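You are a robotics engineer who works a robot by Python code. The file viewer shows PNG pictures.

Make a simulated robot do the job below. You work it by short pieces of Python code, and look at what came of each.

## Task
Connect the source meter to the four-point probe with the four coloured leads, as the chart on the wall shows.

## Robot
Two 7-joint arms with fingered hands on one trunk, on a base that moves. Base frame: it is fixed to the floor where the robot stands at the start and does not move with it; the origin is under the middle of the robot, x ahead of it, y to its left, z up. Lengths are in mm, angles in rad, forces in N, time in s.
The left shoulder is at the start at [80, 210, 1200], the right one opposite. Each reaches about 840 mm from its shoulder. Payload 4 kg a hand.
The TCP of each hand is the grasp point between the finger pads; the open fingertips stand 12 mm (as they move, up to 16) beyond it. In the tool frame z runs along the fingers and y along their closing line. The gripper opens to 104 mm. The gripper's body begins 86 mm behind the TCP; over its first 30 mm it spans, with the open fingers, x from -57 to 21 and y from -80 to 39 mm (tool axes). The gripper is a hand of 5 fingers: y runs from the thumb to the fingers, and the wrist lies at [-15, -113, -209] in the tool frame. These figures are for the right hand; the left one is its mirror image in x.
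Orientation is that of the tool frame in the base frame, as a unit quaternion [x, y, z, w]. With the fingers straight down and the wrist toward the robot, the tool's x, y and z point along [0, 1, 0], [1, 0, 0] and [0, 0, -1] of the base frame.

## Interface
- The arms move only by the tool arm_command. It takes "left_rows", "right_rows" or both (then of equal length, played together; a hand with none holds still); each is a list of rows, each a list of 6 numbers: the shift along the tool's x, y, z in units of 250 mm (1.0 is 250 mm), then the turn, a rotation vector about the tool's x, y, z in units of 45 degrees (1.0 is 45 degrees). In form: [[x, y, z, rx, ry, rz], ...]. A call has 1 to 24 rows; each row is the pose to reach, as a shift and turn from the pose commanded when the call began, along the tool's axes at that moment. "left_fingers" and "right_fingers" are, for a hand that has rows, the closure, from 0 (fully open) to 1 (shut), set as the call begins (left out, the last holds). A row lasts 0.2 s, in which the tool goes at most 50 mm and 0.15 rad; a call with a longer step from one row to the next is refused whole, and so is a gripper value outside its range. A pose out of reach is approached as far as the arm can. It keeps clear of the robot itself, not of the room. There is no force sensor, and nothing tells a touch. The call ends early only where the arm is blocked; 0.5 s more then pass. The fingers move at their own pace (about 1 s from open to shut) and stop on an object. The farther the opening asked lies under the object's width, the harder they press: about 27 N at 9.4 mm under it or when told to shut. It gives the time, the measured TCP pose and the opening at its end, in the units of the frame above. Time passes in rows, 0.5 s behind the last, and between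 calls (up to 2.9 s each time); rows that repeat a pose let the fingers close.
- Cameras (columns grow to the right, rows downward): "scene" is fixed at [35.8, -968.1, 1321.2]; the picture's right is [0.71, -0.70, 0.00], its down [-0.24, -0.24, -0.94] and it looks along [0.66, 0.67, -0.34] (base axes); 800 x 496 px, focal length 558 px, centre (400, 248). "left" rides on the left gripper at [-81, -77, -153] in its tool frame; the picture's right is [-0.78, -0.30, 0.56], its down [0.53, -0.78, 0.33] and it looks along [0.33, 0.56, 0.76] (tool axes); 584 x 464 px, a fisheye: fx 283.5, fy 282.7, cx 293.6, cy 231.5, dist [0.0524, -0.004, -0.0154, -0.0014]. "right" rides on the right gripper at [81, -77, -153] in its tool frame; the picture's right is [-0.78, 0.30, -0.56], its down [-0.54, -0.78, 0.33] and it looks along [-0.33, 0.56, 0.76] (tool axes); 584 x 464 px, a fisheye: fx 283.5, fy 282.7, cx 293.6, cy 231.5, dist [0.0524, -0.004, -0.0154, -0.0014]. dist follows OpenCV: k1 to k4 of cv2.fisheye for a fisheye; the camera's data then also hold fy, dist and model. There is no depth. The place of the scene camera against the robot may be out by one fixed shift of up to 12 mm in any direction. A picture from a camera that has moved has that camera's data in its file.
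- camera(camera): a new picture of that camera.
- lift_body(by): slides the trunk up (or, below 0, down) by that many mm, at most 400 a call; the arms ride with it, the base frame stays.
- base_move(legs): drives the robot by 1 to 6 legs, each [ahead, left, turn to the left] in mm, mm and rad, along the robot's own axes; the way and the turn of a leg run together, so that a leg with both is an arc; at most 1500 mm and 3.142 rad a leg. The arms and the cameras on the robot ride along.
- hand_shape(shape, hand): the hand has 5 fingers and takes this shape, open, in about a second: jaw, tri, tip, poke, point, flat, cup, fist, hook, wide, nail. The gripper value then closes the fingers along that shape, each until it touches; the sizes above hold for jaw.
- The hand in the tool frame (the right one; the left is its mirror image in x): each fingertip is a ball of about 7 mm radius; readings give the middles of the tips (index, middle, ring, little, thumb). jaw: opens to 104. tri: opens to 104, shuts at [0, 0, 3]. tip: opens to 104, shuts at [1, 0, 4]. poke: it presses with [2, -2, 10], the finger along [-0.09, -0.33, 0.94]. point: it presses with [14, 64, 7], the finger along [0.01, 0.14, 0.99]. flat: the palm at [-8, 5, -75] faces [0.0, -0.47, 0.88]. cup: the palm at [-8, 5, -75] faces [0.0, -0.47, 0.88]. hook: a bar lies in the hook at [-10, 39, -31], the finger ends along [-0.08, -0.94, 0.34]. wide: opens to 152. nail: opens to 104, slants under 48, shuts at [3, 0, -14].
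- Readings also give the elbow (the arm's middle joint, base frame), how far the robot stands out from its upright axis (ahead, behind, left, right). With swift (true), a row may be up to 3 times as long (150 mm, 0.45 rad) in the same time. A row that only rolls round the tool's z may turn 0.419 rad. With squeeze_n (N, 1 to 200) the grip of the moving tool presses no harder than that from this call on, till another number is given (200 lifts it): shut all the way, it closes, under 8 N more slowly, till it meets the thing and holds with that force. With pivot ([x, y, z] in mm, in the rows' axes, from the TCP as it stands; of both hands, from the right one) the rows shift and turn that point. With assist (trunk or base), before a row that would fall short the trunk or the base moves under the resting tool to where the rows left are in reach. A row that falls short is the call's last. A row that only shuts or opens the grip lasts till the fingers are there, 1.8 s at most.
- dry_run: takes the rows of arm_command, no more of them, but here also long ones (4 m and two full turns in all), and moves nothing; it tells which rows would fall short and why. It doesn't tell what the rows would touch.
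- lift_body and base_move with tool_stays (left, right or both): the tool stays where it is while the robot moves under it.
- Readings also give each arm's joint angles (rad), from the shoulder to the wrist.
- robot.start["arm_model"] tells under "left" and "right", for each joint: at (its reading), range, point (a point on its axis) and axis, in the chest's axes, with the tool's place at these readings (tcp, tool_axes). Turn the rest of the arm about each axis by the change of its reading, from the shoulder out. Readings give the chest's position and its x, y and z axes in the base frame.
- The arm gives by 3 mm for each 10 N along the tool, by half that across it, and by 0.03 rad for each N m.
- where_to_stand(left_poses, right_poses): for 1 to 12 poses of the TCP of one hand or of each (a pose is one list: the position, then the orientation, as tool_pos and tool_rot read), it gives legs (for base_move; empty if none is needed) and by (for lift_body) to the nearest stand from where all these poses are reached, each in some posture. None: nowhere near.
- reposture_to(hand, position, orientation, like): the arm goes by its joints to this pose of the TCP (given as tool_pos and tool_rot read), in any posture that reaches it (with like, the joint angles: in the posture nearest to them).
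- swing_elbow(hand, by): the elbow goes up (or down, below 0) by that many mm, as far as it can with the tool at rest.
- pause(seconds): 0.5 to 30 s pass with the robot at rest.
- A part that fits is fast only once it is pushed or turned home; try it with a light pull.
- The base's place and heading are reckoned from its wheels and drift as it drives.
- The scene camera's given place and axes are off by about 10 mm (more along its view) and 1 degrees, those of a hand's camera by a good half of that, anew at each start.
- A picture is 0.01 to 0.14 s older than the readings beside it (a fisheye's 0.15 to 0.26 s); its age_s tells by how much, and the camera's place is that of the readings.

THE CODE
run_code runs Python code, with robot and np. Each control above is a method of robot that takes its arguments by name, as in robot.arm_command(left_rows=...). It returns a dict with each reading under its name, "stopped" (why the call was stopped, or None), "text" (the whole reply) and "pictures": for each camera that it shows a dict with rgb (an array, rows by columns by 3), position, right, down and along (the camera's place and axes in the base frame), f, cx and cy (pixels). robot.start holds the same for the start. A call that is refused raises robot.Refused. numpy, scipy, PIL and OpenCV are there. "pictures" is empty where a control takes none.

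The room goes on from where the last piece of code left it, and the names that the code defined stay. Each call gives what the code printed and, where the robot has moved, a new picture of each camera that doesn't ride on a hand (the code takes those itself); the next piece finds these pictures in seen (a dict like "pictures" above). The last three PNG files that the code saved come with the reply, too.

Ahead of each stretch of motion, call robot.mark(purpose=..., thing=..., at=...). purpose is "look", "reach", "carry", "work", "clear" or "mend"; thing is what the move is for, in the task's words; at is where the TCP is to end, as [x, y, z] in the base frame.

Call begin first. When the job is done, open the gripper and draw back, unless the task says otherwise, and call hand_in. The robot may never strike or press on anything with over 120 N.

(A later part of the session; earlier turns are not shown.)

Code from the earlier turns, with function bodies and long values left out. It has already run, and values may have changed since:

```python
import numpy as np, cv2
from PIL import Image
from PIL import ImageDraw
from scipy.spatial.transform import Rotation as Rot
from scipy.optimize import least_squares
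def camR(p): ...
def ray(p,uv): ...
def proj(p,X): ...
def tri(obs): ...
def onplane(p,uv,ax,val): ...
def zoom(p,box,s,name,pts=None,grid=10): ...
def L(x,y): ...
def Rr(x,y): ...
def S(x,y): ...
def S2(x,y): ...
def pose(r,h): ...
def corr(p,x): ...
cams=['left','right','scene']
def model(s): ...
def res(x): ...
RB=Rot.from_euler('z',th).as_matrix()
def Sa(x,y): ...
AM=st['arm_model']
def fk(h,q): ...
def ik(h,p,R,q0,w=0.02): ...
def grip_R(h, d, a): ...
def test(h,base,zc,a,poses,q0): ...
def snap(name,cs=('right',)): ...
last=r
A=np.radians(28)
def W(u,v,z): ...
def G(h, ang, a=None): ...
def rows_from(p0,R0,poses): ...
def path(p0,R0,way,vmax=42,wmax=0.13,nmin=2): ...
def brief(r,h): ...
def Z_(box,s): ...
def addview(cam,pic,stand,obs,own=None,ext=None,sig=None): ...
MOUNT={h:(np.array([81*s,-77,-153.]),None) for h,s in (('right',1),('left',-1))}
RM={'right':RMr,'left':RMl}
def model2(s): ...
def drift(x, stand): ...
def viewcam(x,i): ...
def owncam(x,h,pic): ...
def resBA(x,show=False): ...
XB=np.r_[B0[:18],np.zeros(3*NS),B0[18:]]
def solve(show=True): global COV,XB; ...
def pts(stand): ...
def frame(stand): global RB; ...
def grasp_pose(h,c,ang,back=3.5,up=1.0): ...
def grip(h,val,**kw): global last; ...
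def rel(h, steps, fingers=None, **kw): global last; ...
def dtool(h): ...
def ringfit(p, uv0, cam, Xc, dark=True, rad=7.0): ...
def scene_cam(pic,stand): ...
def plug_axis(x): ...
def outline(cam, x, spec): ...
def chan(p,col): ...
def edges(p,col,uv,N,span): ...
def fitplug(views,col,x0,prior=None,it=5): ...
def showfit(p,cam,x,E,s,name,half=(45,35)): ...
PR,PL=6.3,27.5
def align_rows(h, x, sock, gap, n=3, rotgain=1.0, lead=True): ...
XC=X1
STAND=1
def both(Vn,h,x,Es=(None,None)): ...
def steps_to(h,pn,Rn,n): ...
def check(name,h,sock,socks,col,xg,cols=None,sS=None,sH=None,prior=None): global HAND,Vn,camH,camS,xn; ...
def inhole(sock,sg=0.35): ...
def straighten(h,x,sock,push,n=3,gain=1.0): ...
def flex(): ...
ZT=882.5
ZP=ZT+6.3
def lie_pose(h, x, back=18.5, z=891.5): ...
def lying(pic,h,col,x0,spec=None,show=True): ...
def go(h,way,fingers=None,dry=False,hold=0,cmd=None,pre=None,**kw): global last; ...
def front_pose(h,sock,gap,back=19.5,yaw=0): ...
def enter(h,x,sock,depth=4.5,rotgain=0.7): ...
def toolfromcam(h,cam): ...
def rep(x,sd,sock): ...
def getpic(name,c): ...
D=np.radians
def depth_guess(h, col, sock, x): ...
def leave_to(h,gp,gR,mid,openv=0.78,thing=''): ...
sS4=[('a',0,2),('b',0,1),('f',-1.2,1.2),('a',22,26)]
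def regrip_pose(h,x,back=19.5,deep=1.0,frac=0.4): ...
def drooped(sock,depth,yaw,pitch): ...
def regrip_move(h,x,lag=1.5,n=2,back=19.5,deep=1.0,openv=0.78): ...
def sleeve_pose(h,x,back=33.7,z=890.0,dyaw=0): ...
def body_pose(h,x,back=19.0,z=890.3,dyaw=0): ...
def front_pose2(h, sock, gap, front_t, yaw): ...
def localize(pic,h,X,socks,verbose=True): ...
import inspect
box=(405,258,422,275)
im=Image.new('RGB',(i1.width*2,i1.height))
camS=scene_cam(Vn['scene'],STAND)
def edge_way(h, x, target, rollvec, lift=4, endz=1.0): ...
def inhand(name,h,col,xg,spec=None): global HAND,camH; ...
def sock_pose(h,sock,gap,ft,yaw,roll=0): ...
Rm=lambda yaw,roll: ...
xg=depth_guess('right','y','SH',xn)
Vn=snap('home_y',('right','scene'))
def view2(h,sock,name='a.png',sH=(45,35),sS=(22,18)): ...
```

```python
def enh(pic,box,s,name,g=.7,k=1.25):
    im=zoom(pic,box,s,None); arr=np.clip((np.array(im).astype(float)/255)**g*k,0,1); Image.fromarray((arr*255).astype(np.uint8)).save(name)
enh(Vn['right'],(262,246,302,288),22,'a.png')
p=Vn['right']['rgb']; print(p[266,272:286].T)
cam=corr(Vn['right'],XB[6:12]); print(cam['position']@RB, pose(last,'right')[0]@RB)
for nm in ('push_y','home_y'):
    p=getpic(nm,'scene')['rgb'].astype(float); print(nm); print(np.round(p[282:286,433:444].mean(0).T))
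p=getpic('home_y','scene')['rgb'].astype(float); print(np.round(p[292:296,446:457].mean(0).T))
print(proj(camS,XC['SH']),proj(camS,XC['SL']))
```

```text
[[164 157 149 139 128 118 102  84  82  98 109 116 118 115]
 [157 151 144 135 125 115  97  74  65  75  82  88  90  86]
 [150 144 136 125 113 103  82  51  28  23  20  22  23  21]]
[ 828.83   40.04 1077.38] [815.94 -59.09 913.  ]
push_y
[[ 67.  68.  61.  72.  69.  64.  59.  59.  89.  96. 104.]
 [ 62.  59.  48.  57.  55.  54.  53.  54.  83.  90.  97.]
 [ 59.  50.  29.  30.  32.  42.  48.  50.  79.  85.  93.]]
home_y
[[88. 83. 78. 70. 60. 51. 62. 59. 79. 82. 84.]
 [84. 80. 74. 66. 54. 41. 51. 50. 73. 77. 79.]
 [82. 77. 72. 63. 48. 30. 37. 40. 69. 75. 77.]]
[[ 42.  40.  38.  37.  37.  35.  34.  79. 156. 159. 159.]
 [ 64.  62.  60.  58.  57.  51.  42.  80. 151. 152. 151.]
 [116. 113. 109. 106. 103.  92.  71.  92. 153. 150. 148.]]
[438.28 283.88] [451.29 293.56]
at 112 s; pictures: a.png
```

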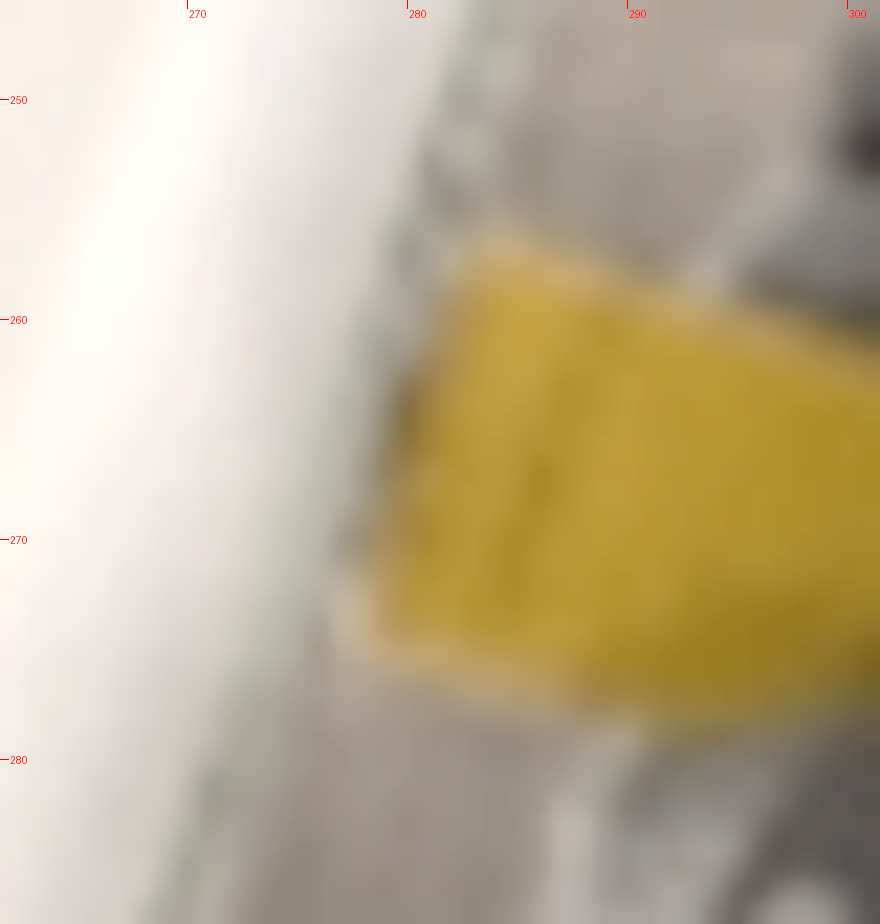

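```python
rel('right',[(1.5,0.1,0.2),(3,0.2,0.4)]); flex()
Vn=snap('home_y2',('right','scene'))
view2('right','SH','b.png'); enh(Vn['right'],(262,246,302,288),22,'a.png')
```

```text
t 112.8 stopped None | tcp(bench) [817.35 -58.59 911.6 ] open 8.1 q [0.499, 0.86, -0.801, 0.826, -0.276, -1.517, 2.187] elbow [ 446.34  -49.73 1086.7 ] chest z 1289.6
  tips [1.6, 7.7, 3.1] [-0.8, -5.6, 0.9]
  moved [ 1.41  0.51 -1.4 ]
  chest [141.7, 127.1, 1289.6] [   1.6   -1.3 1000. ]
at 113 s; pictures: scene, b.png, a.png
```

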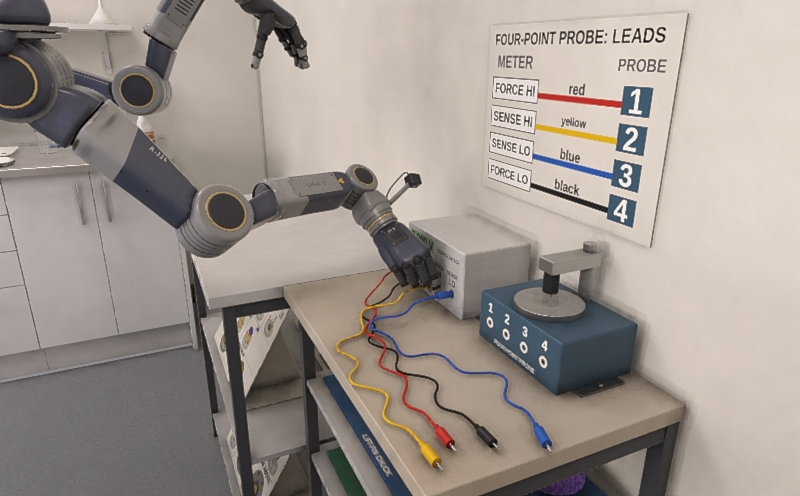

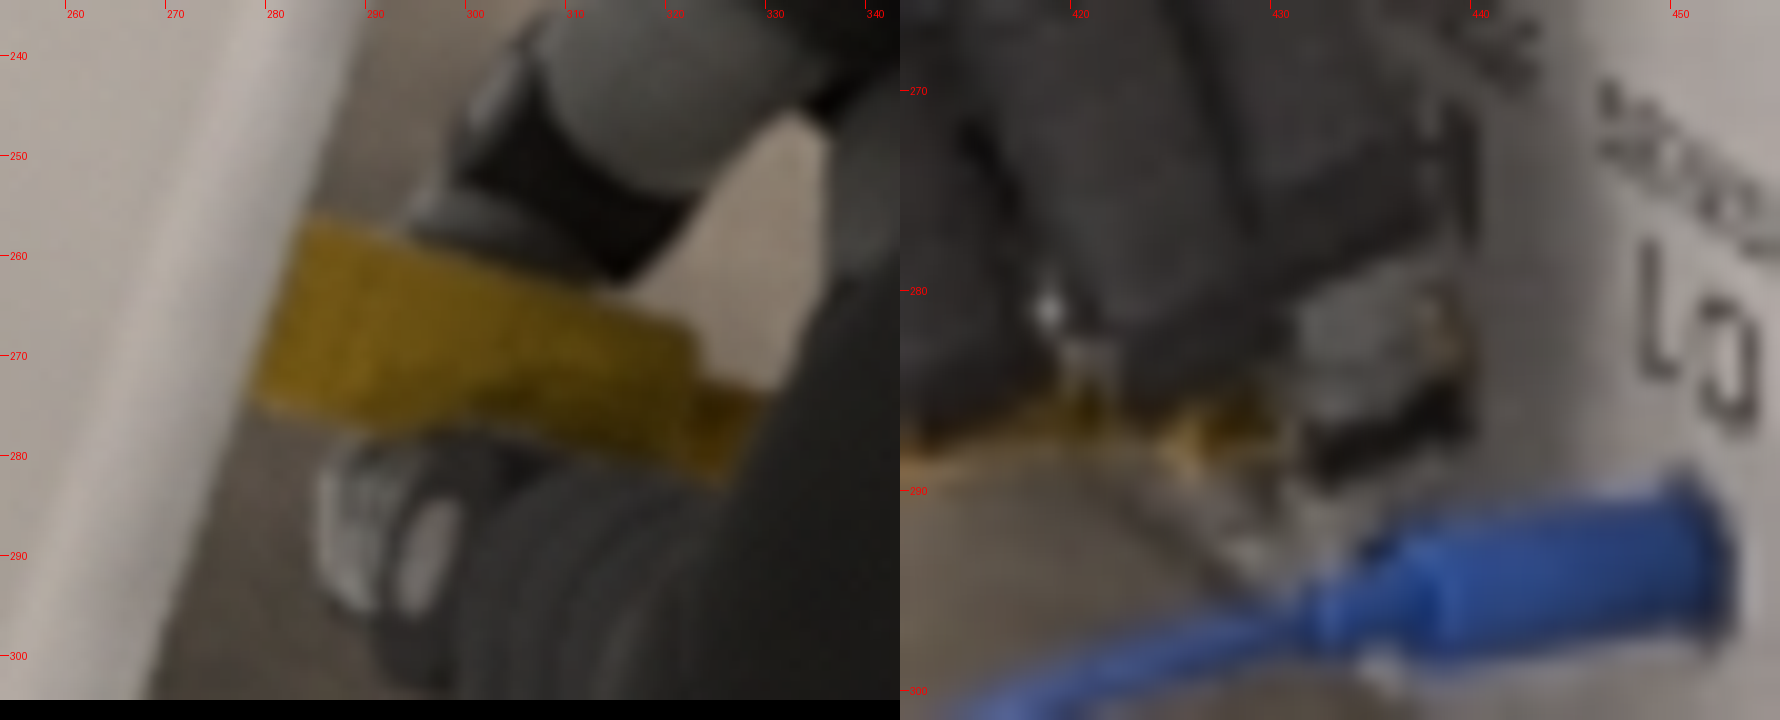

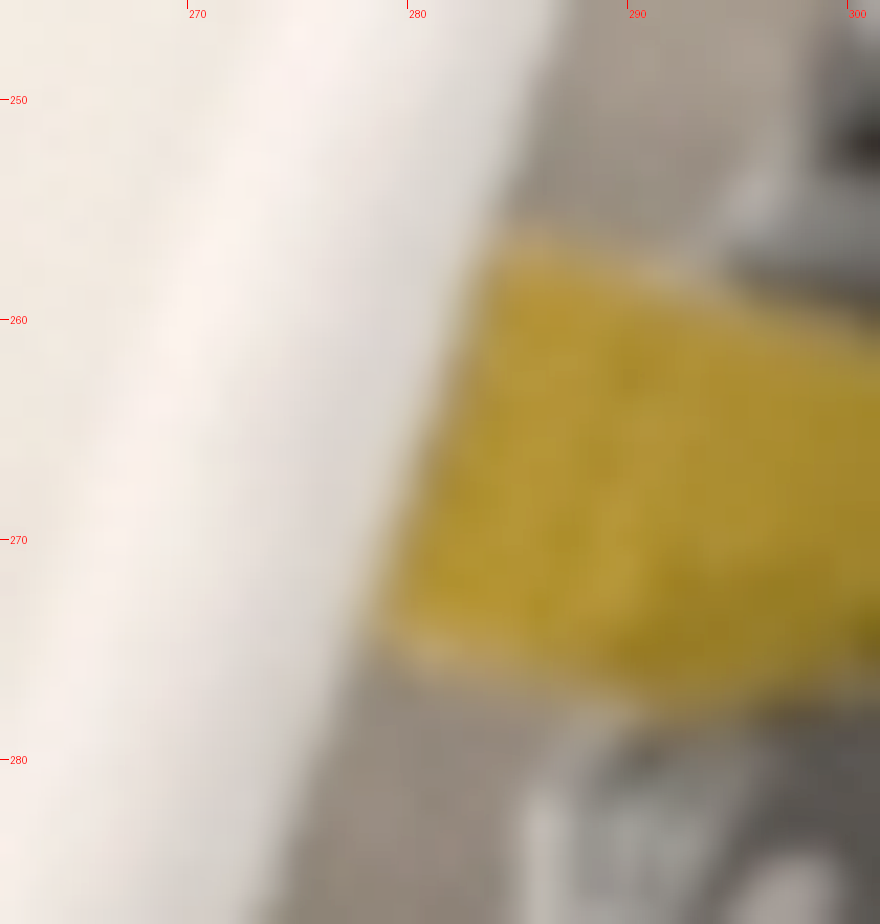

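```python
robot.mark(purpose='work',thing='yellow lead, light pull at SENSE HI',at=list(pose(last,'right')[0]+RB@[-5,0,2]))
rel('right',[(-5,-0.5,0.8),(-9,-1,1.2),(-11.5,-1.3,1.2)]); flex()
Vn=snap('pull_y',('right','scene'))
view2('right','SH','a.png')
```

```text
t 113.6 stopped None | tcp(bench) [814.75 -58.46 913.1 ] open 6.5 q [0.539, 0.838, -0.841, 0.897, -0.269, -1.536, 2.187] elbow [ 440.68  -56.44 1079.3 ] chest z 1289.4
  tips [1.1, 8.4, 2.5] [2.1, -7.0, 2.1]
  moved [-2.6   0.13  1.5 ]
  chest [145.1, 126.5, 1289.4] [   4.9   -2.9 1000. ]
at 114 s; pictures: scene, a.png
```

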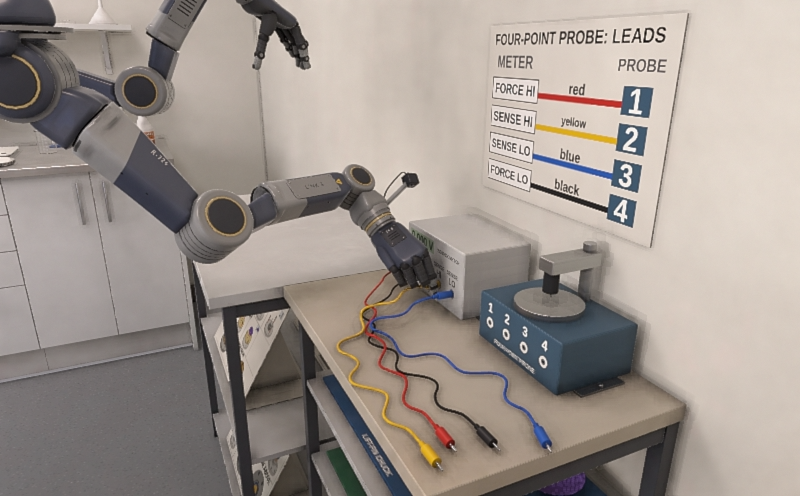

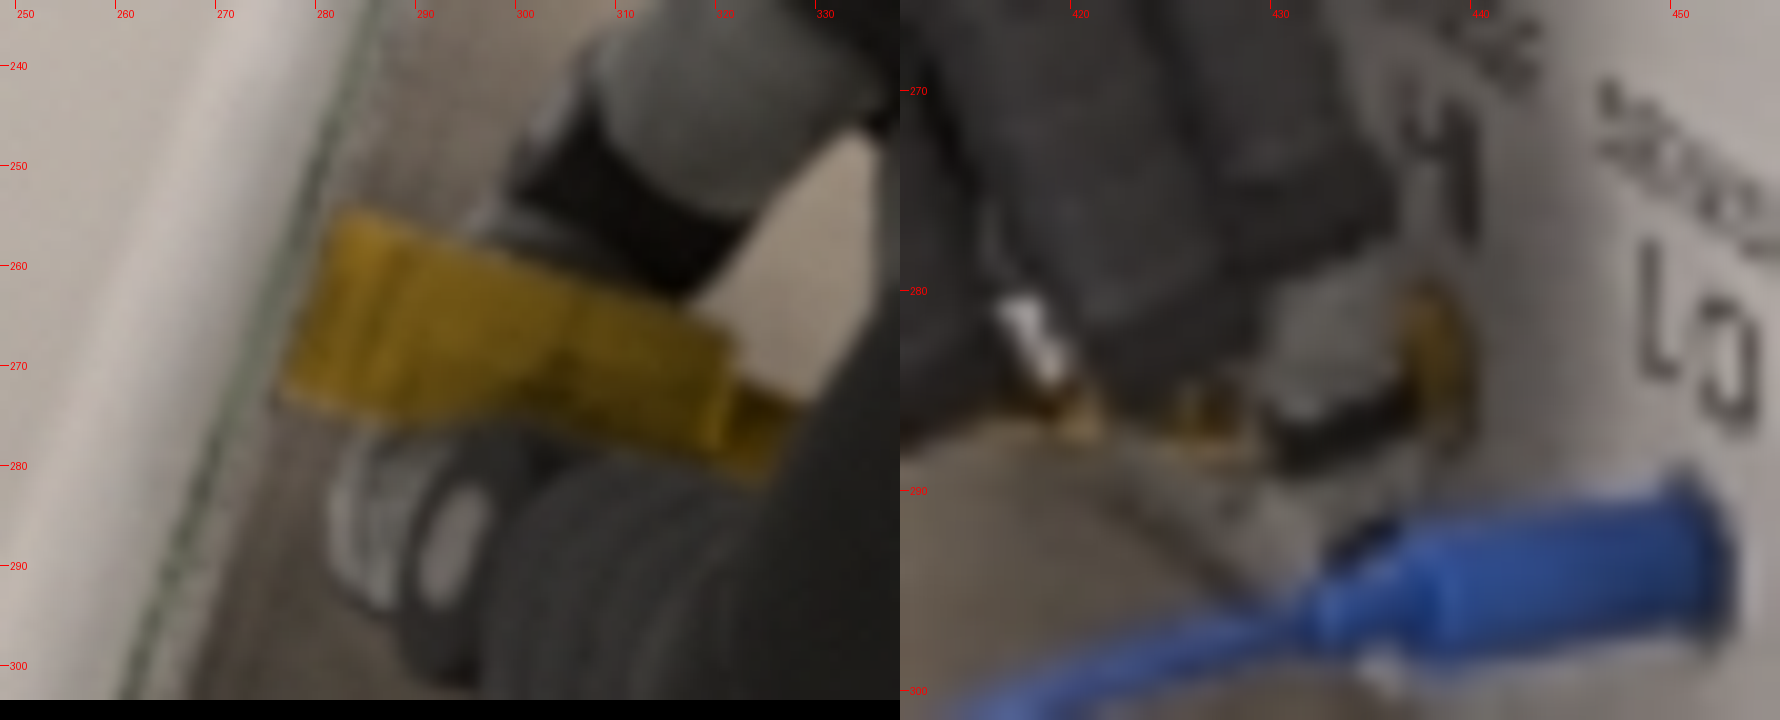

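```python
camS=scene_cam(Vn['scene'],STAND); pic=Vn['scene']
XR={}
for col,px,pr in (('y',(437,463),(424,446)),('r',(450,443),(437,427)),('k',(493,443),(478,427)),('b',(547,444),(537,426))):
    a=onplane(camS,px,ZP)@RB; b=onplane(camS,pr,ZP)@RB; yaw=np.arctan2(*(a-b)[1::-1])
    x,sd,Es,f=fitplug([(pic,camS,[('a',2,26),('b',2,26),('f',-1,1)],0.4,2.0)],col,np.r_[a[:2],ZP,yaw,0],prior=lambda y:[(y[2]-ZP)*20,y[4]*500]); XR[col]=x
    print(col,x[:3],np.degrees(x[3]))
box=(400,400,600,496); im=zoom(pic,box,8,None); dr=ImageDraw.Draw(im); T=lambda uv:tuple((np.array(uv)-box[:2]+.5)*8)
for x in XR.values():
    c,d=plug_axis(x); dr.line([T(proj(camS,c+t*d)) for t in (-PL,0,14)],fill=(0,255,0)); q=T(proj(camS,c)); dr.ellipse([q[0]-3,q[1]-3,q[0]+3,q[1]+3],fill=(0,255,0))
for v in (-480,-490,-500): dr.line([T(proj(camS,W(u,v,ZT))) for u in (584,900)],fill=(255,0,255))
dr.line([T(proj(camS,W(584.5,v,ZT))) for v in (-300,-500)],fill=(255,0,255))
im.save('a.png')
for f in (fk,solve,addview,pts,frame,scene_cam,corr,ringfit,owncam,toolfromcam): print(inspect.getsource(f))
print(AM['left']['range'],AM['right']['range'])
```

```text
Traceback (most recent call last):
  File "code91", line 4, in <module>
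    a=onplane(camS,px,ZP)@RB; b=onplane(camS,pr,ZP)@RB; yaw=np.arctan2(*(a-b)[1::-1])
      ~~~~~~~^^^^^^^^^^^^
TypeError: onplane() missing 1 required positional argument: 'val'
at 114 s; pictures: none, as the robot has not moved
```

```python
def onz(cam,px,z):
    d=ray(cam,np.array(px,float)); d=d[1] if isinstance(d,tuple) else d; o=np.array(cam['position']); return o+d*(z-o[2])/d[2]
XR={}
for col,px,pr in (('y',(437,463),(424,446)),('r',(450,443),(437,427)),('k',(493,443),(478,427)),('b',(547,444),(537,426))):
    a=onz(camS,px,ZP)@RB; b=onz(camS,pr,ZP)@RB; yaw=np.arctan2(*(a-b)[1::-1])
    x,sd,Es,f=fitplug([(pic,camS,[('a',2,26),('b',2,26),('f',-1,1)],0.4,2.0)],col,np.r_[a[:2],ZP,yaw,0],prior=lambda y:[(y[2]-ZP)*20,y[4]*500]); XR[col]=x
    print(col,x[:3],np.degrees(x[3]))
box=(400,400,600,496); im=zoom(pic,box,8,None); dr=ImageDraw.Draw(im); T=lambda uv:tuple((np.array(uv)-box[:2]+.5)*8)
for x in XR.values():
    c,d=plug_axis(x); dr.line([T(proj(camS,c+t*d)) for t in (-PL,0,14)],fill=(0,255,0)); q=T(proj(camS,c)); dr.ellipse([q[0]-3,q[1]-3,q[0]+3,q[1]+3],fill=(0,255,0))
for v in (-480,-490,-500): dr.line([T(proj(camS,W(u,v,ZT))) for u in (584,900)],fill=(255,0,255))
dr.line([T(proj(camS,W(584.5,v,ZT))) for v in (-300,-500)],fill=(255,0,255))
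im.save('a.png')
print(AM['left']['range'],AM['right']['range'])
```

```text
y [ 617.49 -444.95  888.8 ] -89.4515388106485
r [ 647.49 -423.65  888.8 ] -90.34437864180852
k [ 694.03 -446.1   888.8 ] -89.07423931867609
b [ 750.79 -473.34  888.8 ] -107.45453577095635
[[-1.8675, 1.8675], [-1.15192, 2.16421], [-2.56563, 2.56563], [0.03491, 2.56563], [-2.86234, 2.86234], [-2.00713, 2.00713], [-3.00197, 3.00197]] [[-1.8675, 1.8675], [-1.15192, 2.16421], [-2.56563, 2.56563], [0.03491, 2.56563], [-2.86234, 2.86234], [-2.00713, 2.00713], [-3.00197, 3.00197]]
at 114 s; pictures: a.png
```

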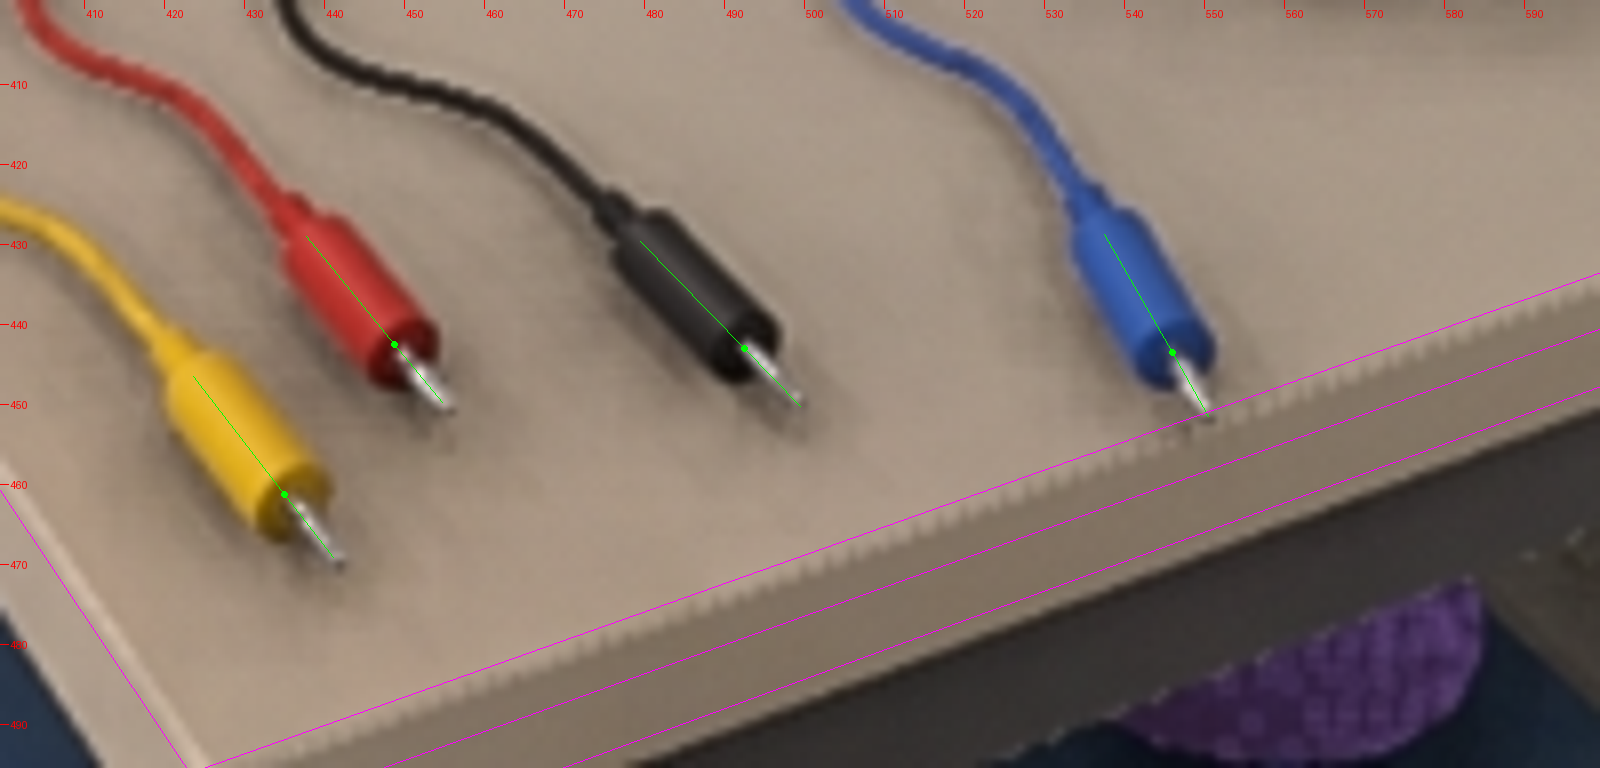

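```python
def Rb_(h,yaw,roll=0,a=None):
    # hand orientation in the bench frame; roll>0 = thumb down
    s=1 if h=='right' else -1; d=np.array([np.cos(yaw),np.sin(yaw),0])
    return Rot.from_rotvec(-s*roll*d).as_matrix()@grip_R(h,d,A if a is None else a)
LP=[('pick r',(647.5,-405,890),-90,0),('on y',(617.5,-426,899),-90,0),('P1pre',(784,-232,916),0,6),('P1',(822,-232,916),0,6),('edge y',(586,-426,886),-90,24),('P2',(822,-276,916),0,6),
    ('pick b',(756.5,-455,890),-103,0),('edge b',(780,-479,886),-30,24),('P3',(822,-320,916),0,6),('pick k',(694,-427,890),-90,0),('edge k',(720,-479,886),-30,24),('P4',(822,-363,916),0,6)]
qL0=np.array([-1.641,0.052,1.232,1.843,-0.508,-1.211,-0.082])
print(robot.start['left_joint angles'],robot.start['right_joint angles'])
print(AM['left']['point'],AM['right']['point'])
print(AM['left']['axis'],AM['right']['axis'])
def evalstand(st,zc=1289.5,verbose=False):
    Rb=Rot.from_euler('z',D(st[2])).as_matrix(); o=np.array([st[0],st[1],zc]); q=qL0.copy(); worst=0; out=[]
    for nm,p,yaw,roll in LP:
        R=Rb_('left',D(yaw),D(roll)); q,e=ik('left',Rb.T@(np.array(p)-o),Rb.T@R,q); P=fk('left',q)[2]; el=Rb@P[3]+o
        out.append((nm,q,e,el))
        if verbose: print('%-7s'%nm,np.round(q,2),'err %.2f'%e,'elbow',el.round(),'in chest',P[3].round())
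    return out
for st in ((85,-516,-20),(130,-480,-5),(150,-450,0)):
    print(st); evalstand(st,verbose=True)
```

```text
[-0.607, 1.513, 0.065, 1.018, -0.431, -1.927, 0.307] [1.578, 1.47, -0.48, 1.588, 1.494, -2.012, -0.086]
[[77.2, 212.6, 69.8], [77.3, 212.4, -0.2], [151.2, 161.2, -5.1], [321.8, 41.2, -36.5], [356.8, 24.2, 53.5], [459.1, -33.0, 220.5], [501.4, -33.2, 164.7]] [[77.2, -207.4, 70.7], [77.3, -207.6, 0.7], [76.7, -297.1, -8.2], [65.9, -504.2, -46.8], [109.9, -491.4, 39.9], [203.5, -506.6, 220.6], [245.8, -506.7, 164.8]]
[[-0.0022, 0.002, 1.0], [-0.57, -0.8216, 0.0004], [-0.8204, 0.5692, 0.0547], [-0.5659, -0.8219, 0.0647], [-0.5013, 0.2807, -0.8185], [-0.2407, -0.9538, -0.1797], [-0.6045, 0.0025, 0.7966]] [[0.0022, -0.002, -1.0], [-1.0, 0.0078, -0.0022], [-0.0075, -0.995, -0.0993], [-0.8886, -0.0389, 0.457], [0.4587, -0.0742, 0.8855], [-0.0678, -0.9965, -0.0484], [0.6045, -0.0025, -0.7966]]
(85, -516, -20)
pick r  [-1.6  -0.3   1.88  1.64  0.66 -1.03  0.18] err 0.00 elbow [ 243. -261. 1000.] in chest [  61.  294. -289.]
on y    [-1.49 -0.07  1.89  1.78  0.52 -1.15  0.08] err 0.00 elbow [ 216. -324.  990.] in chest [  58.  225. -300.]
P1pre   [-1.86 -0.86  1.57  1.41 -0.01 -1.3   2.32] err 5.72 elbow [ 350. -148. 1094.] in chest [ 123.  437. -195.]
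P1      [-1.86 -0.9   1.57  1.35  0.02 -1.17  2.32] err 7.91 elbow [ 354. -142. 1103.] in chest [ 125.  444. -186.]
edge y  [-1.61 -1.12  0.62  1.81 -1.   -0.68  2.6 ] err 0.00 elbow [ 325.  -82. 1173.] in chest [  77.  490. -117.]
P2      [-1.86 -0.84  1.57  1.42 -0.04 -1.17  2.33] err 9.48 elbow [ 347. -152. 1088.] in chest [ 122.  431. -201.]
pick b  [-1.86 -0.83  1.57  1.33  1.21 -0.53  0.21] err 4.98 elbow [ 346. -153. 1086.] in chest [ 121.  430. -203.]
edge b  [-1.86 -0.22  1.57  1.46 -1.   -0.88  2.09] err 10.70 elbow [ 253. -279.  996.] in chest [  77.  280. -293.]
P3      [-1.86 -0.76  1.57  1.47 -0.12 -1.17  2.34] err 11.17 elbow [ 337. -165. 1072.] in chest [ 117.  416. -218.]
pick k  [-1.86 -1.1   1.24  1.48  0.85 -0.47  1.06] err 0.00 elbow [ 376. -115. 1158.] in chest [ 136.  476. -132.]
edge k  [-1.86 -0.06  1.57  1.49 -1.13 -1.01  2.04] err 7.12 elbow [ 226. -317.  990.] in chest [  64.  235. -300.]
P4      [-1.86 -0.68  1.57  1.51 -0.21 -1.15  2.35] err 12.91 elbow [ 326. -180. 1055.] in chest [ 112.  398. -234.]
(130, -480, -5)
pick r  [-1.06  0.38  1.39  1.64  0.22 -1.18 -0.2 ] err 0.00 elbow [ 253. -383. 1010.] in chest [ 114.  107. -279.]
on y    [-1.36  0.34  1.58  1.76  0.2  -1.17 -0.1 ] err 0.00 elbow [ 219. -379. 1007.] in chest [  80.  108. -282.]
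P1pre   [-0.55  0.75  0.89  1.04 -1.34 -1.12  1.8 ] err 0.00 elbow [ 375. -404. 1063.] in chest [ 238.   97. -227.]
P1      [-0.42  0.87  0.84  0.81 -1.42 -1.09  1.89] err 0.00 elbow [ 412. -395. 1086.] in chest [ 273.  109. -204.]
edge y  [-1.4  -0.56  0.74  1.79 -0.57 -0.38  1.53] err 0.00 elbow [ 199. -105. 1043.] in chest [  36.  380. -246.]
P2      [-0.4   0.85  0.59  0.75 -1.28 -1.22  2.  ] err 0.00 elbow [ 411. -386. 1080.] in chest [ 271.  118. -210.]
pick b  [-0.31  0.63  0.55  1.05  0.32 -1.12 -0.28] err 0.00 elbow [ 373. -349. 1038.] in chest [ 231.  151. -251.]
edge b  [-0.53  0.71 -0.17  0.64 -1.09 -1.28  2.18] err 0.00 elbow [ 375. -377. 1049.] in chest [ 235.  124. -241.]
P3      [-0.28  0.86  0.06  0.64 -0.92 -1.4   2.16] err 0.00 elbow [ 426. -354. 1080.] in chest [ 284.  151. -210.]
pick k  [-0.01  0.28 -0.01  1.46  0.36 -1.04  0.21] err 0.00 elbow [ 290. -282.  996.] in chest [ 143.  211. -294.]
edge k  [-0.44  0.55 -0.47  0.93 -0.93 -1.47  2.17] err 0.00 elbow [ 352. -338. 1024.] in chest [ 209.  161. -265.]
P4      [-0.28  0.95 -0.21  0.5  -0.71 -1.46  2.3 ] err 0.00 elbow [ 445. -355. 1100.] in chest [ 303.  151. -190.]
(150, -450, 0)
pick r  [-1.25  0.39  1.37  1.63  0.16 -1.12 -0.09] err 0.00 elbow [ 244. -348. 1010.] in chest [  94.  102. -279.]
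on y    [-1.52  0.33  1.51  1.74  0.13 -1.1   0.05] err 0.00 elbow [ 213. -335. 1005.] in chest [  63.  115. -284.]
P1pre   [-0.68  0.77  0.85  1.   -1.36 -1.18  1.88] err 0.00 elbow [ 373. -375. 1065.] in chest [ 223.   75. -225.]
P1      [-0.55  0.88  0.8   0.77 -1.44 -1.15  1.96] err 0.00 elbow [ 410. -367. 1089.] in chest [ 260.   83. -201.]
edge y  [-1.44 -0.43  0.68  1.77 -0.56 -0.43  1.41] err 0.00 elbow [ 197. -103. 1022.] in chest [  47.  347. -267.]
P2      [-0.52  0.88  0.53  0.67 -1.27 -1.28  2.08] err 0.00 elbow [ 414. -356. 1086.] in chest [ 264.   94. -204.]
pick b  [-0.43  0.63  0.46  1.03  0.32 -1.05 -0.17] err 0.00 elbow [ 372. -314. 1037.] in chest [ 222.  136. -252.]
edge b  [-0.66  0.83 -0.31  0.44 -0.97 -1.32  2.29] err 0.00 elbow [ 396. -362. 1074.] in chest [ 246.   88. -215.]
P3      [-0.39  0.93 -0.09  0.54 -0.81 -1.45  2.26] err 0.00 elbow [ 439. -323. 1094.] in chest [ 289.  127. -196.]
pick k  [-0.06  0.3  -0.2   1.44  0.31 -0.99  0.37] err 0.00 elbow [ 299. -238.  997.] in chest [ 149.  212. -292.]
edge k  [-0.57  0.67 -0.61  0.78 -0.79 -1.53  2.26] err 0.00 elbow [ 379. -322. 1044.] in chest [ 229.  128. -246.]
P4      [-0.43  1.05 -0.35  0.33 -0.57 -1.46  2.41] err 0.00 elbow [ 459. -336. 1125.] in chest [ 309.  114. -165.]
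at 114 s; pictures: none, as the robot has not moved
```

```python
qL0=np.array([1.641,0.052,-1.232,1.843,0.508,-1.211,0.082])
for st in ((85,-516,-20),(130,-480,-10),(150,-480,0),(170,-430,0)):
    print(st); evalstand(st,verbose=True)
```

```text
(85, -516, -20)
pick r  [ 1.49  0.26 -1.16  1.64  0.64 -1.06  0.14] err 0.00 elbow [ 242. -274.  997.] in chest [  65.  281. -293.]
on y    [ 1.56  0.06 -1.15  1.78  0.51 -1.15  0.06] err 0.00 elbow [ 217. -329.  989.] in chest [  60.  220. -300.]
P1pre   [ 0.78  0.72 -0.91  1.11 -0.33 -1.47  2.1 ] err 0.00 elbow [ 395. -251. 1055.] in chest [ 201.  355. -234.]
P1      [ 0.67  0.83 -0.87  0.89 -0.28 -1.39  2.13] err 0.00 elbow [ 428. -261. 1078.] in chest [ 235.  357. -211.]
edge y  [ 0.61 -0.34 -0.07  1.81  1.   -0.67 -0.7 ] err 0.00 elbow [ 115. -373. 1013.] in chest [ -20.  145. -276.]
P2      [ 0.35  0.74 -0.3   0.87 -0.66 -1.36  2.02] err 0.00 elbow [ 419. -337. 1055.] in chest [ 253.  282. -234.]
pick b  [ 0.52  0.57 -0.21  1.08  0.7  -1.1  -0.17] err 0.00 elbow [ 373. -315. 1026.] in chest [ 202.  288. -263.]
edge b  [ 0.13  0.59 -0.69  0.92 -0.82 -1.34  2.13] err 0.00 elbow [ 384. -364. 1032.] in chest [ 229.  245. -258.]
P3      [ 0.31  0.79 -0.42  0.82 -0.58 -1.44  2.13] err 0.00 elbow [ 430. -344. 1065.] in chest [ 266.  280. -225.]
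pick k  [ 0.73  0.28 -0.38  1.48  0.54 -1.08  0.1 ] err 0.00 elbow [ 289. -312.  996.] in chest [ 122.  261. -294.]
edge k  [ 0.21  0.43 -0.79  1.16 -0.87 -1.45  2.11] err 0.00 elbow [ 343. -345. 1010.] in chest [ 184.  249. -279.]
P4      [ 0.22  0.84 -0.46  0.74 -0.55 -1.49  2.21] err 0.00 elbow [ 441. -362. 1075.] in chest [ 282.  266. -214.]
(130, -480, -10)
pick r  [ 1.28  0.19 -1.28  1.7   0.47 -1.02  0.31] err 0.00 elbow [ 249. -231.  993.] in chest [  74.  266. -296.]
on y    [ 1.29 -0.05 -1.19  1.82  0.33 -1.1   0.18] err 0.00 elbow [ 217. -298.  990.] in chest [  54.  194. -299.]
P1pre   [ 0.47  0.69 -0.89  1.14 -0.36 -1.58  2.17] err 0.00 elbow [ 412. -216. 1050.] in chest [ 232.  309. -239.]
P1      [ 0.38  0.8  -0.85  0.93 -0.31 -1.5   2.2 ] err 0.00 elbow [ 443. -227. 1072.] in chest [ 264.  304. -218.]
edge y  [-0.94 -0.51  0.54  1.83 -0.31 -0.28  1.1 ] err 0.00 elbow [ 164. -145. 1035.] in chest [ -25.  336. -255.]
P2      [-0.3   0.76  0.48  0.88 -1.16 -1.27  1.96] err 0.00 elbow [ 412. -381. 1060.] in chest [ 260.  147. -230.]
pick b  [-0.17  0.55  0.44  1.14  0.39 -1.14 -0.23] err 0.00 elbow [ 374. -341. 1025.] in chest [ 216.  179. -265.]
edge b  [-0.42  0.62 -0.21  0.78 -1.07 -1.32  2.14] err 0.00 elbow [ 377. -371. 1035.] in chest [ 225.  150. -255.]
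P3      [-0.18  0.78  0.03  0.79 -0.9  -1.43  2.11] err 0.00 elbow [ 427. -354. 1062.] in chest [ 270.  176. -228.]
pick k  [ 0.07  0.22  0.01  1.53  0.37 -1.06  0.19] err 0.00 elbow [ 291. -290.  992.] in chest [ 125.  215. -297.]
edge k  [-0.35  0.47 -0.44  1.03 -0.97 -1.49  2.14] err 0.00 elbow [ 352. -338. 1014.] in chest [ 194.  178. -275.]
P4      [-0.19  0.85 -0.17  0.67 -0.75 -1.51  2.24] err 0.00 elbow [ 443. -356. 1077.] in chest [ 287.  176. -212.]
(150, -480, 0)
pick r  [ 0.95  0.29 -1.25  1.64  0.47 -0.97  0.46] err 0.00 elbow [ 259. -192. 1000.] in chest [ 109.  288. -290.]
on y    [ 1.02  0.12 -1.28  1.76  0.34 -1.04  0.41] err 0.00 elbow [ 228. -231.  991.] in chest [  78.  249. -299.]
P1pre   [ 0.25  0.78 -0.96  1.04 -0.27 -1.58  2.25] err 0.00 elbow [ 420. -202. 1068.] in chest [ 270.  278. -222.]
P1      [ 0.15  0.89 -0.92  0.82 -0.22 -1.48  2.26] err 0.00 elbow [ 448. -218. 1091.] in chest [ 298.  262. -199.]
edge y  [-1.01 -0.39  0.5   1.79 -0.1  -0.31  0.8 ] err 0.00 elbow [ 150. -164. 1018.] in chest [   0.  316. -272.]
P2      [-0.41  0.82  0.33  0.74 -1.1  -1.3   2.04] err 0.00 elbow [ 414. -356. 1071.] in chest [ 264.  124. -218.]
pick b  [-0.29  0.6   0.31  1.05  0.41 -1.08 -0.17] err 0.00 elbow [ 373. -318. 1031.] in chest [ 223.  162. -259.]
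edge b  [-0.57  0.73 -0.36  0.62 -0.95 -1.33  2.22] err 0.00 elbow [ 389. -363. 1055.] in chest [ 239.  117. -235.]
P3      [-0.32  0.87 -0.13  0.64 -0.78 -1.44  2.2 ] err 0.00 elbow [ 434. -334. 1081.] in chest [ 284.  146. -208.]
pick k  [ 0.02  0.28 -0.19  1.46  0.37 -1.02  0.28] err 0.00 elbow [ 293. -263.  996.] in chest [ 143.  217. -294.]
edge k  [-0.48  0.58 -0.6   0.91 -0.84 -1.51  2.2 ] err 0.00 elbow [ 367. -328. 1030.] in chest [ 217.  152. -259.]
P4      [-0.36  0.97 -0.33  0.48 -0.61 -1.48  2.33] err 0.00 elbow [ 451. -344. 1104.] in chest [ 301.  136. -186.]
(170, -430, 0)
pick r  [ 0.85  0.23 -1.29  1.68  0.3  -0.96  0.62] err 0.00 elbow [ 276. -157.  996.] in chest [ 106.  273. -293.]
on y    [ 0.9   0.07 -1.31  1.78  0.18 -1.02  0.58] err 0.00 elbow [ 243. -194.  990.] in chest [  73.  236. -300.]
P1pre   [ 0.14  0.75 -0.93  1.07 -0.3  -1.68  2.3 ] err 0.00 elbow [ 439. -175. 1061.] in chest [ 269.  255. -228.]
P1      [ 0.06  0.86 -0.89  0.86 -0.25 -1.58  2.31] err 0.00 elbow [ 465. -190. 1083.] in chest [ 295.  240. -206.]
edge y  [-0.59 -0.32  0.04  1.79 -0.36 -0.34  0.89] err 0.00 elbow [ 154. -156. 1010.] in chest [ -16.  274. -280.]
P2      [-0.43  0.79  0.11  0.76 -0.96 -1.44  2.14] err 0.00 elbow [ 429. -304. 1066.] in chest [ 259.  126. -224.]
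pick b  [-0.26  0.54  0.03  1.11  0.44 -1.    0.05] err 0.00 elbow [ 381. -254. 1023.] in chest [ 211.  176. -267.]
edge b  [-0.65  0.85 -0.6   0.45 -0.72 -1.42  2.35] err 0.00 elbow [ 426. -340. 1081.] in chest [ 256.   90. -209.]
P3      [-0.35  0.89 -0.37  0.62 -0.59 -1.56  2.32] err 0.00 elbow [ 459. -287. 1087.] in chest [ 289.  143. -202.]
pick k  [ 0.1   0.27 -0.48  1.5   0.27 -0.97  0.52] err 0.00 elbow [ 311. -203.  996.] in chest [ 141.  227. -294.]
edge k  [-0.58  0.71 -0.77  0.76 -0.65 -1.62  2.33] err 0.00 elbow [ 409. -308. 1052.] in chest [ 239.  122. -237.]
P4      [-0.43  1.01 -0.5   0.42 -0.44 -1.55  2.44] err 0.00 elbow [ 475. -312. 1116.] in chest [ 305.  118. -173.]
at 114 s; pictures: none, as the robot has not moved
```

```python
from scipy.optimize import minimize
MC=np.array(MOUNT['right'][0]); RC=RM['right']
SB={k:XC[k]@RB for k in ('P1','P2','P3','P4')}; print(SB)
def obs_eval(q,st,zc=1289.5):
    Rb=Rot.from_euler('z',D(st[2])).as_matrix(); o=np.array([st[0],st[1],zc]); p,R,P=fk('right',q); p=Rb@p+o; R=Rb@R
    cam=dict(Vn['right']); cam['position']=p+R@MC; cam['right'],cam['down'],cam['along']=(R@RC).T
    return p,R,cam,[Rb@x+o for x in P]
def obs_search(st,want,q0s):
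    rg=np.array(AM['right']['range']); best=[]
    for q0 in q0s:
        def r(q):
            p,R,cam,P=obs_eval(q,st); uv=proj(cam,np.array([SB['P1']-[15,0,0],SB['P4']-[15,0,0]]))
            hand=p+np.array([[0,25,10],[0,-25,10],[-58,60,-30],[24,60,-30]])@R.T
            return np.r_[(cam['position']-want)/[25,60,20],np.clip(uv[:,0]-235,0,None)/5,np.clip(110-uv[:,0],0,None)/10,np.clip(np.abs(uv[:,1]-230)-90,0,None)/10,
                         np.clip(hand[:,1]+530,0,None)/3,np.clip(hand[:,0]-900,0,None)/3,np.clip(0.55-q[3],0,None)*40,np.clip(np.abs(q[5])-1.7,0,None)*20,0.5*(q-q0)]
        f=least_squares(r,np.clip(q0,rg[:,0]+.16,rg[:,1]-.16),bounds=(rg[:,0]+.15,rg[:,1]-.15)); best.append((f.cost,f.x))
    best.sort(key=lambda t:t[0]); return best
qR=np.array(last['right_joint angles'])
for st in ((85,-516,-20),(110,-500,-14),(130,-480,-10)):
    for c,q in obs_search(st,np.array([740,-580,960.]),[qR,qR+[0,0,.8,0,0,1,-1],np.array([0,.9,0,.7,0,0,0]),np.array([0,.9,-.5,.7,1,-.5,0]),np.array([0,.9,0,.7,0,-1,2])]):
        p,R,cam,P=obs_eval(q,st); print(st,'%.1f'%c,q.round(2),'cam',cam['position'].round(),'tcp',p.round(),'z',R[:,2].round(2),'uv',proj(cam,SB['P2']).round(),'wrist',P[5].round())
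```

```text
{'P1': array([ 830.91, -231.04,  919.44]), 'P2': array([ 830.91, -274.84,  919.44]), 'P3': array([ 830.91, -318.64,  919.44]), 'P4': array([ 830.91, -362.44,  919.44])}
(85, -516, -20) 3.3 [-0.43  0.83 -0.28  0.54 -0.24 -1.2   1.52] cam [ 687. -634.  978.] tcp [ 648. -704.  806.] z [ 0.01  0.21 -0.98] uv [199. 254.] wrist [ 584. -654. 1030.]
(85, -516, -20) 4.7 [-0.44  0.82  0.28  0.54  0.69 -1.3   1.59] cam [ 692. -706.  979.] tcp [ 649. -540.  899.] z [ 0.27  0.96 -0.06] uv [115. 311.] wrist [ 588. -733. 1025.]
(85, -516, -20) 4.9 [-0.24  0.82 -0.41  0.54  1.21 -1.14  1.63] cam [ 692. -705.  979.] tcp [ 652. -541.  894.] z [ 0.26  0.96 -0.06] uv [114. 310.] wrist [ 585. -732. 1019.]
(85, -516, -20) 7.8 [-0.49  0.78  0.25  0.54  0.17  0.75 -0.61] cam [ 668. -635. 1008.] tcp [ 799. -757. 1071.] z [ 0.91 -0.38 -0.18] uv [158. 145.] wrist [ 576. -707. 1004.]
(85, -516, -20) 34.0 [-0.69  0.92  1.1   0.53 -1.66 -1.71  2.85] cam [ 590. -820. 1019.] tcp [ 504. -869.  858.] z [ 0.1  -0.54 -0.84] uv [226. 109.] wrist [ 581. -703. 1011.]
(110, -500, -14) 0.5 [-0.36  0.8  -0.23  0.55 -0.26 -1.15  1.48] cam [ 724. -600.  966.] tcp [ 691. -669.  792.] z [-0.    0.23 -0.97] uv [198. 254.] wrist [ 623. -628. 1017.]
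(110, -500, -14) 2.4 [-0.3   0.77  0.28  0.55  0.71 -1.32  1.37] cam [ 728. -701.  968.] tcp [ 678. -541.  880.] z [ 0.17  0.98 -0.05] uv [109. 310.] wrist [ 623. -738. 1002.]
(110, -500, -14) 2.5 [-0.09  0.75 -0.39  0.55  1.21 -1.09  1.31] cam [ 724. -697.  970.] tcp [ 685. -542.  869.] z [ 0.16  0.98 -0.06] uv [108. 307.] wrist [ 615. -735.  990.]
(110, -500, -14) 2.8 [-0.36  0.74  0.24  0.54  0.15  0.65 -0.49] cam [ 704. -626.  991.] tcp [ 846. -745. 1029.] z [ 0.9  -0.3  -0.31] uv [153. 146.] wrist [ 615. -703.  989.]
(110, -500, -14) 20.4 [-0.61  0.88  1.05  0.53 -1.6  -1.71  2.85] cam [ 633. -789. 1005.] tcp [ 546. -840.  844.] z [ 0.11 -0.52 -0.85] uv [223. 108.] wrist [ 620. -673.  998.]
(130, -480, -10) 0.1 [-0.21  0.74 -0.25  0.64 -0.2  -1.08  1.16] cam [ 740. -585.  959.] tcp [ 722. -663.  787.] z [-0.08  0.2  -0.98] uv [187. 231.] wrist [ 650. -636. 1013.]
(130, -480, -10) 0.7 [-0.26  0.71  0.23  0.55  0.13  0.57 -0.38] cam [ 727. -613.  976.] tcp [ 877. -729.  993.] z [ 0.88 -0.24 -0.4 ] uv [148. 147.] wrist [ 641. -693.  975.]
(130, -480, -10) 1.9 [ 0.01  0.67 -0.34  0.55  1.27 -0.95  0.87] cam [ 733. -688.  967.] tcp [ 721. -543.  845.] z [ 0.12  0.99 -0.1 ] uv [104. 305.] wrist [ 626. -733.  955.]
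(130, -480, -10) 2.0 [-0.19  0.68  0.3   0.55  0.8  -1.12  0.88] cam [ 738. -690.  966.] tcp [ 716. -543.  849.] z [ 0.11  0.99 -0.09] uv [104. 305.] wrist [ 630. -735.  962.]
(130, -480, -10) 12.6 [-0.56  0.85  1.03  0.54 -1.56 -1.71  2.85] cam [ 662. -758.  994.] tcp [ 575. -809.  833.] z [ 0.11 -0.51 -0.85] uv [220. 108.] wrist [ 648. -643.  988.]
at 114 s; pictures: none, as the robot has not moved
```

```python
p,R=pose(last,'right')
park=W(640,10,1010); Rp=RB@Rb_('right',D(20),0)
way=[(p+RB@[-10,0,28],R),(W(740,-40,985),RB@Rb_('right',D(8),D(3))),(park,Rp)]
go('right',way,vmax=38,pre=[(p,R),(p,R)],dry=True)
robot.mark(purpose='clear',thing='yellow lead at SENSE HI',at=list(park))
go('right',way,vmax=38,pre=[(p,R),(p,R)],fingers=0.78); flex()
Vn=snap('meter_done',('right','scene','left'))
zoom(Vn['scene'],(385,245,470,315),12,'a.png')
Image.fromarray(Vn['right']['rgb']).resize((1168,928),Image.BICUBIC).save('b.png')
Image.fromarray(Vn['left']['rgb']).resize((1168,928),Image.BICUBIC).save('c.png')
print(last['stands out'],last['robot x, y, heading'])
```

```text
9 every row is in reach
right fingertips at the last pose, as now bent (base frame): [[606.0, -214.0, 1012.0], [568.0, -204.0, 1061.0], [550.0, -202.0, 1059.0], [538.0, -200.0, 1058.0], [606.0, -199.0, 1013.0]]
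t 116.8 stopped None | tcp(bench) [ 637.14   10.16 1013.6 ] open 21.9 q [0.948, 0.386, -1.07, 2.014, -0.391, -1.827, 1.712] elbow [ 307.62  -76.58 1007.5 ] chest z 1289.1
  tips [0.6, 19.5, 3.4] [0.0, -19.4, 3.0]
  rows 9 err [-2.86  0.16  3.6 ] [-0.12 -0.41 -0.11]
  chest [143.0, 127.6, 1289.1] [   2.5   -1.  1000. ]
[655.0, 270.0, 299.0, 379.0] [138.8, 129.9, -0.003]
at 117 s; pictures: scene, a.png, b.png, c.png
```

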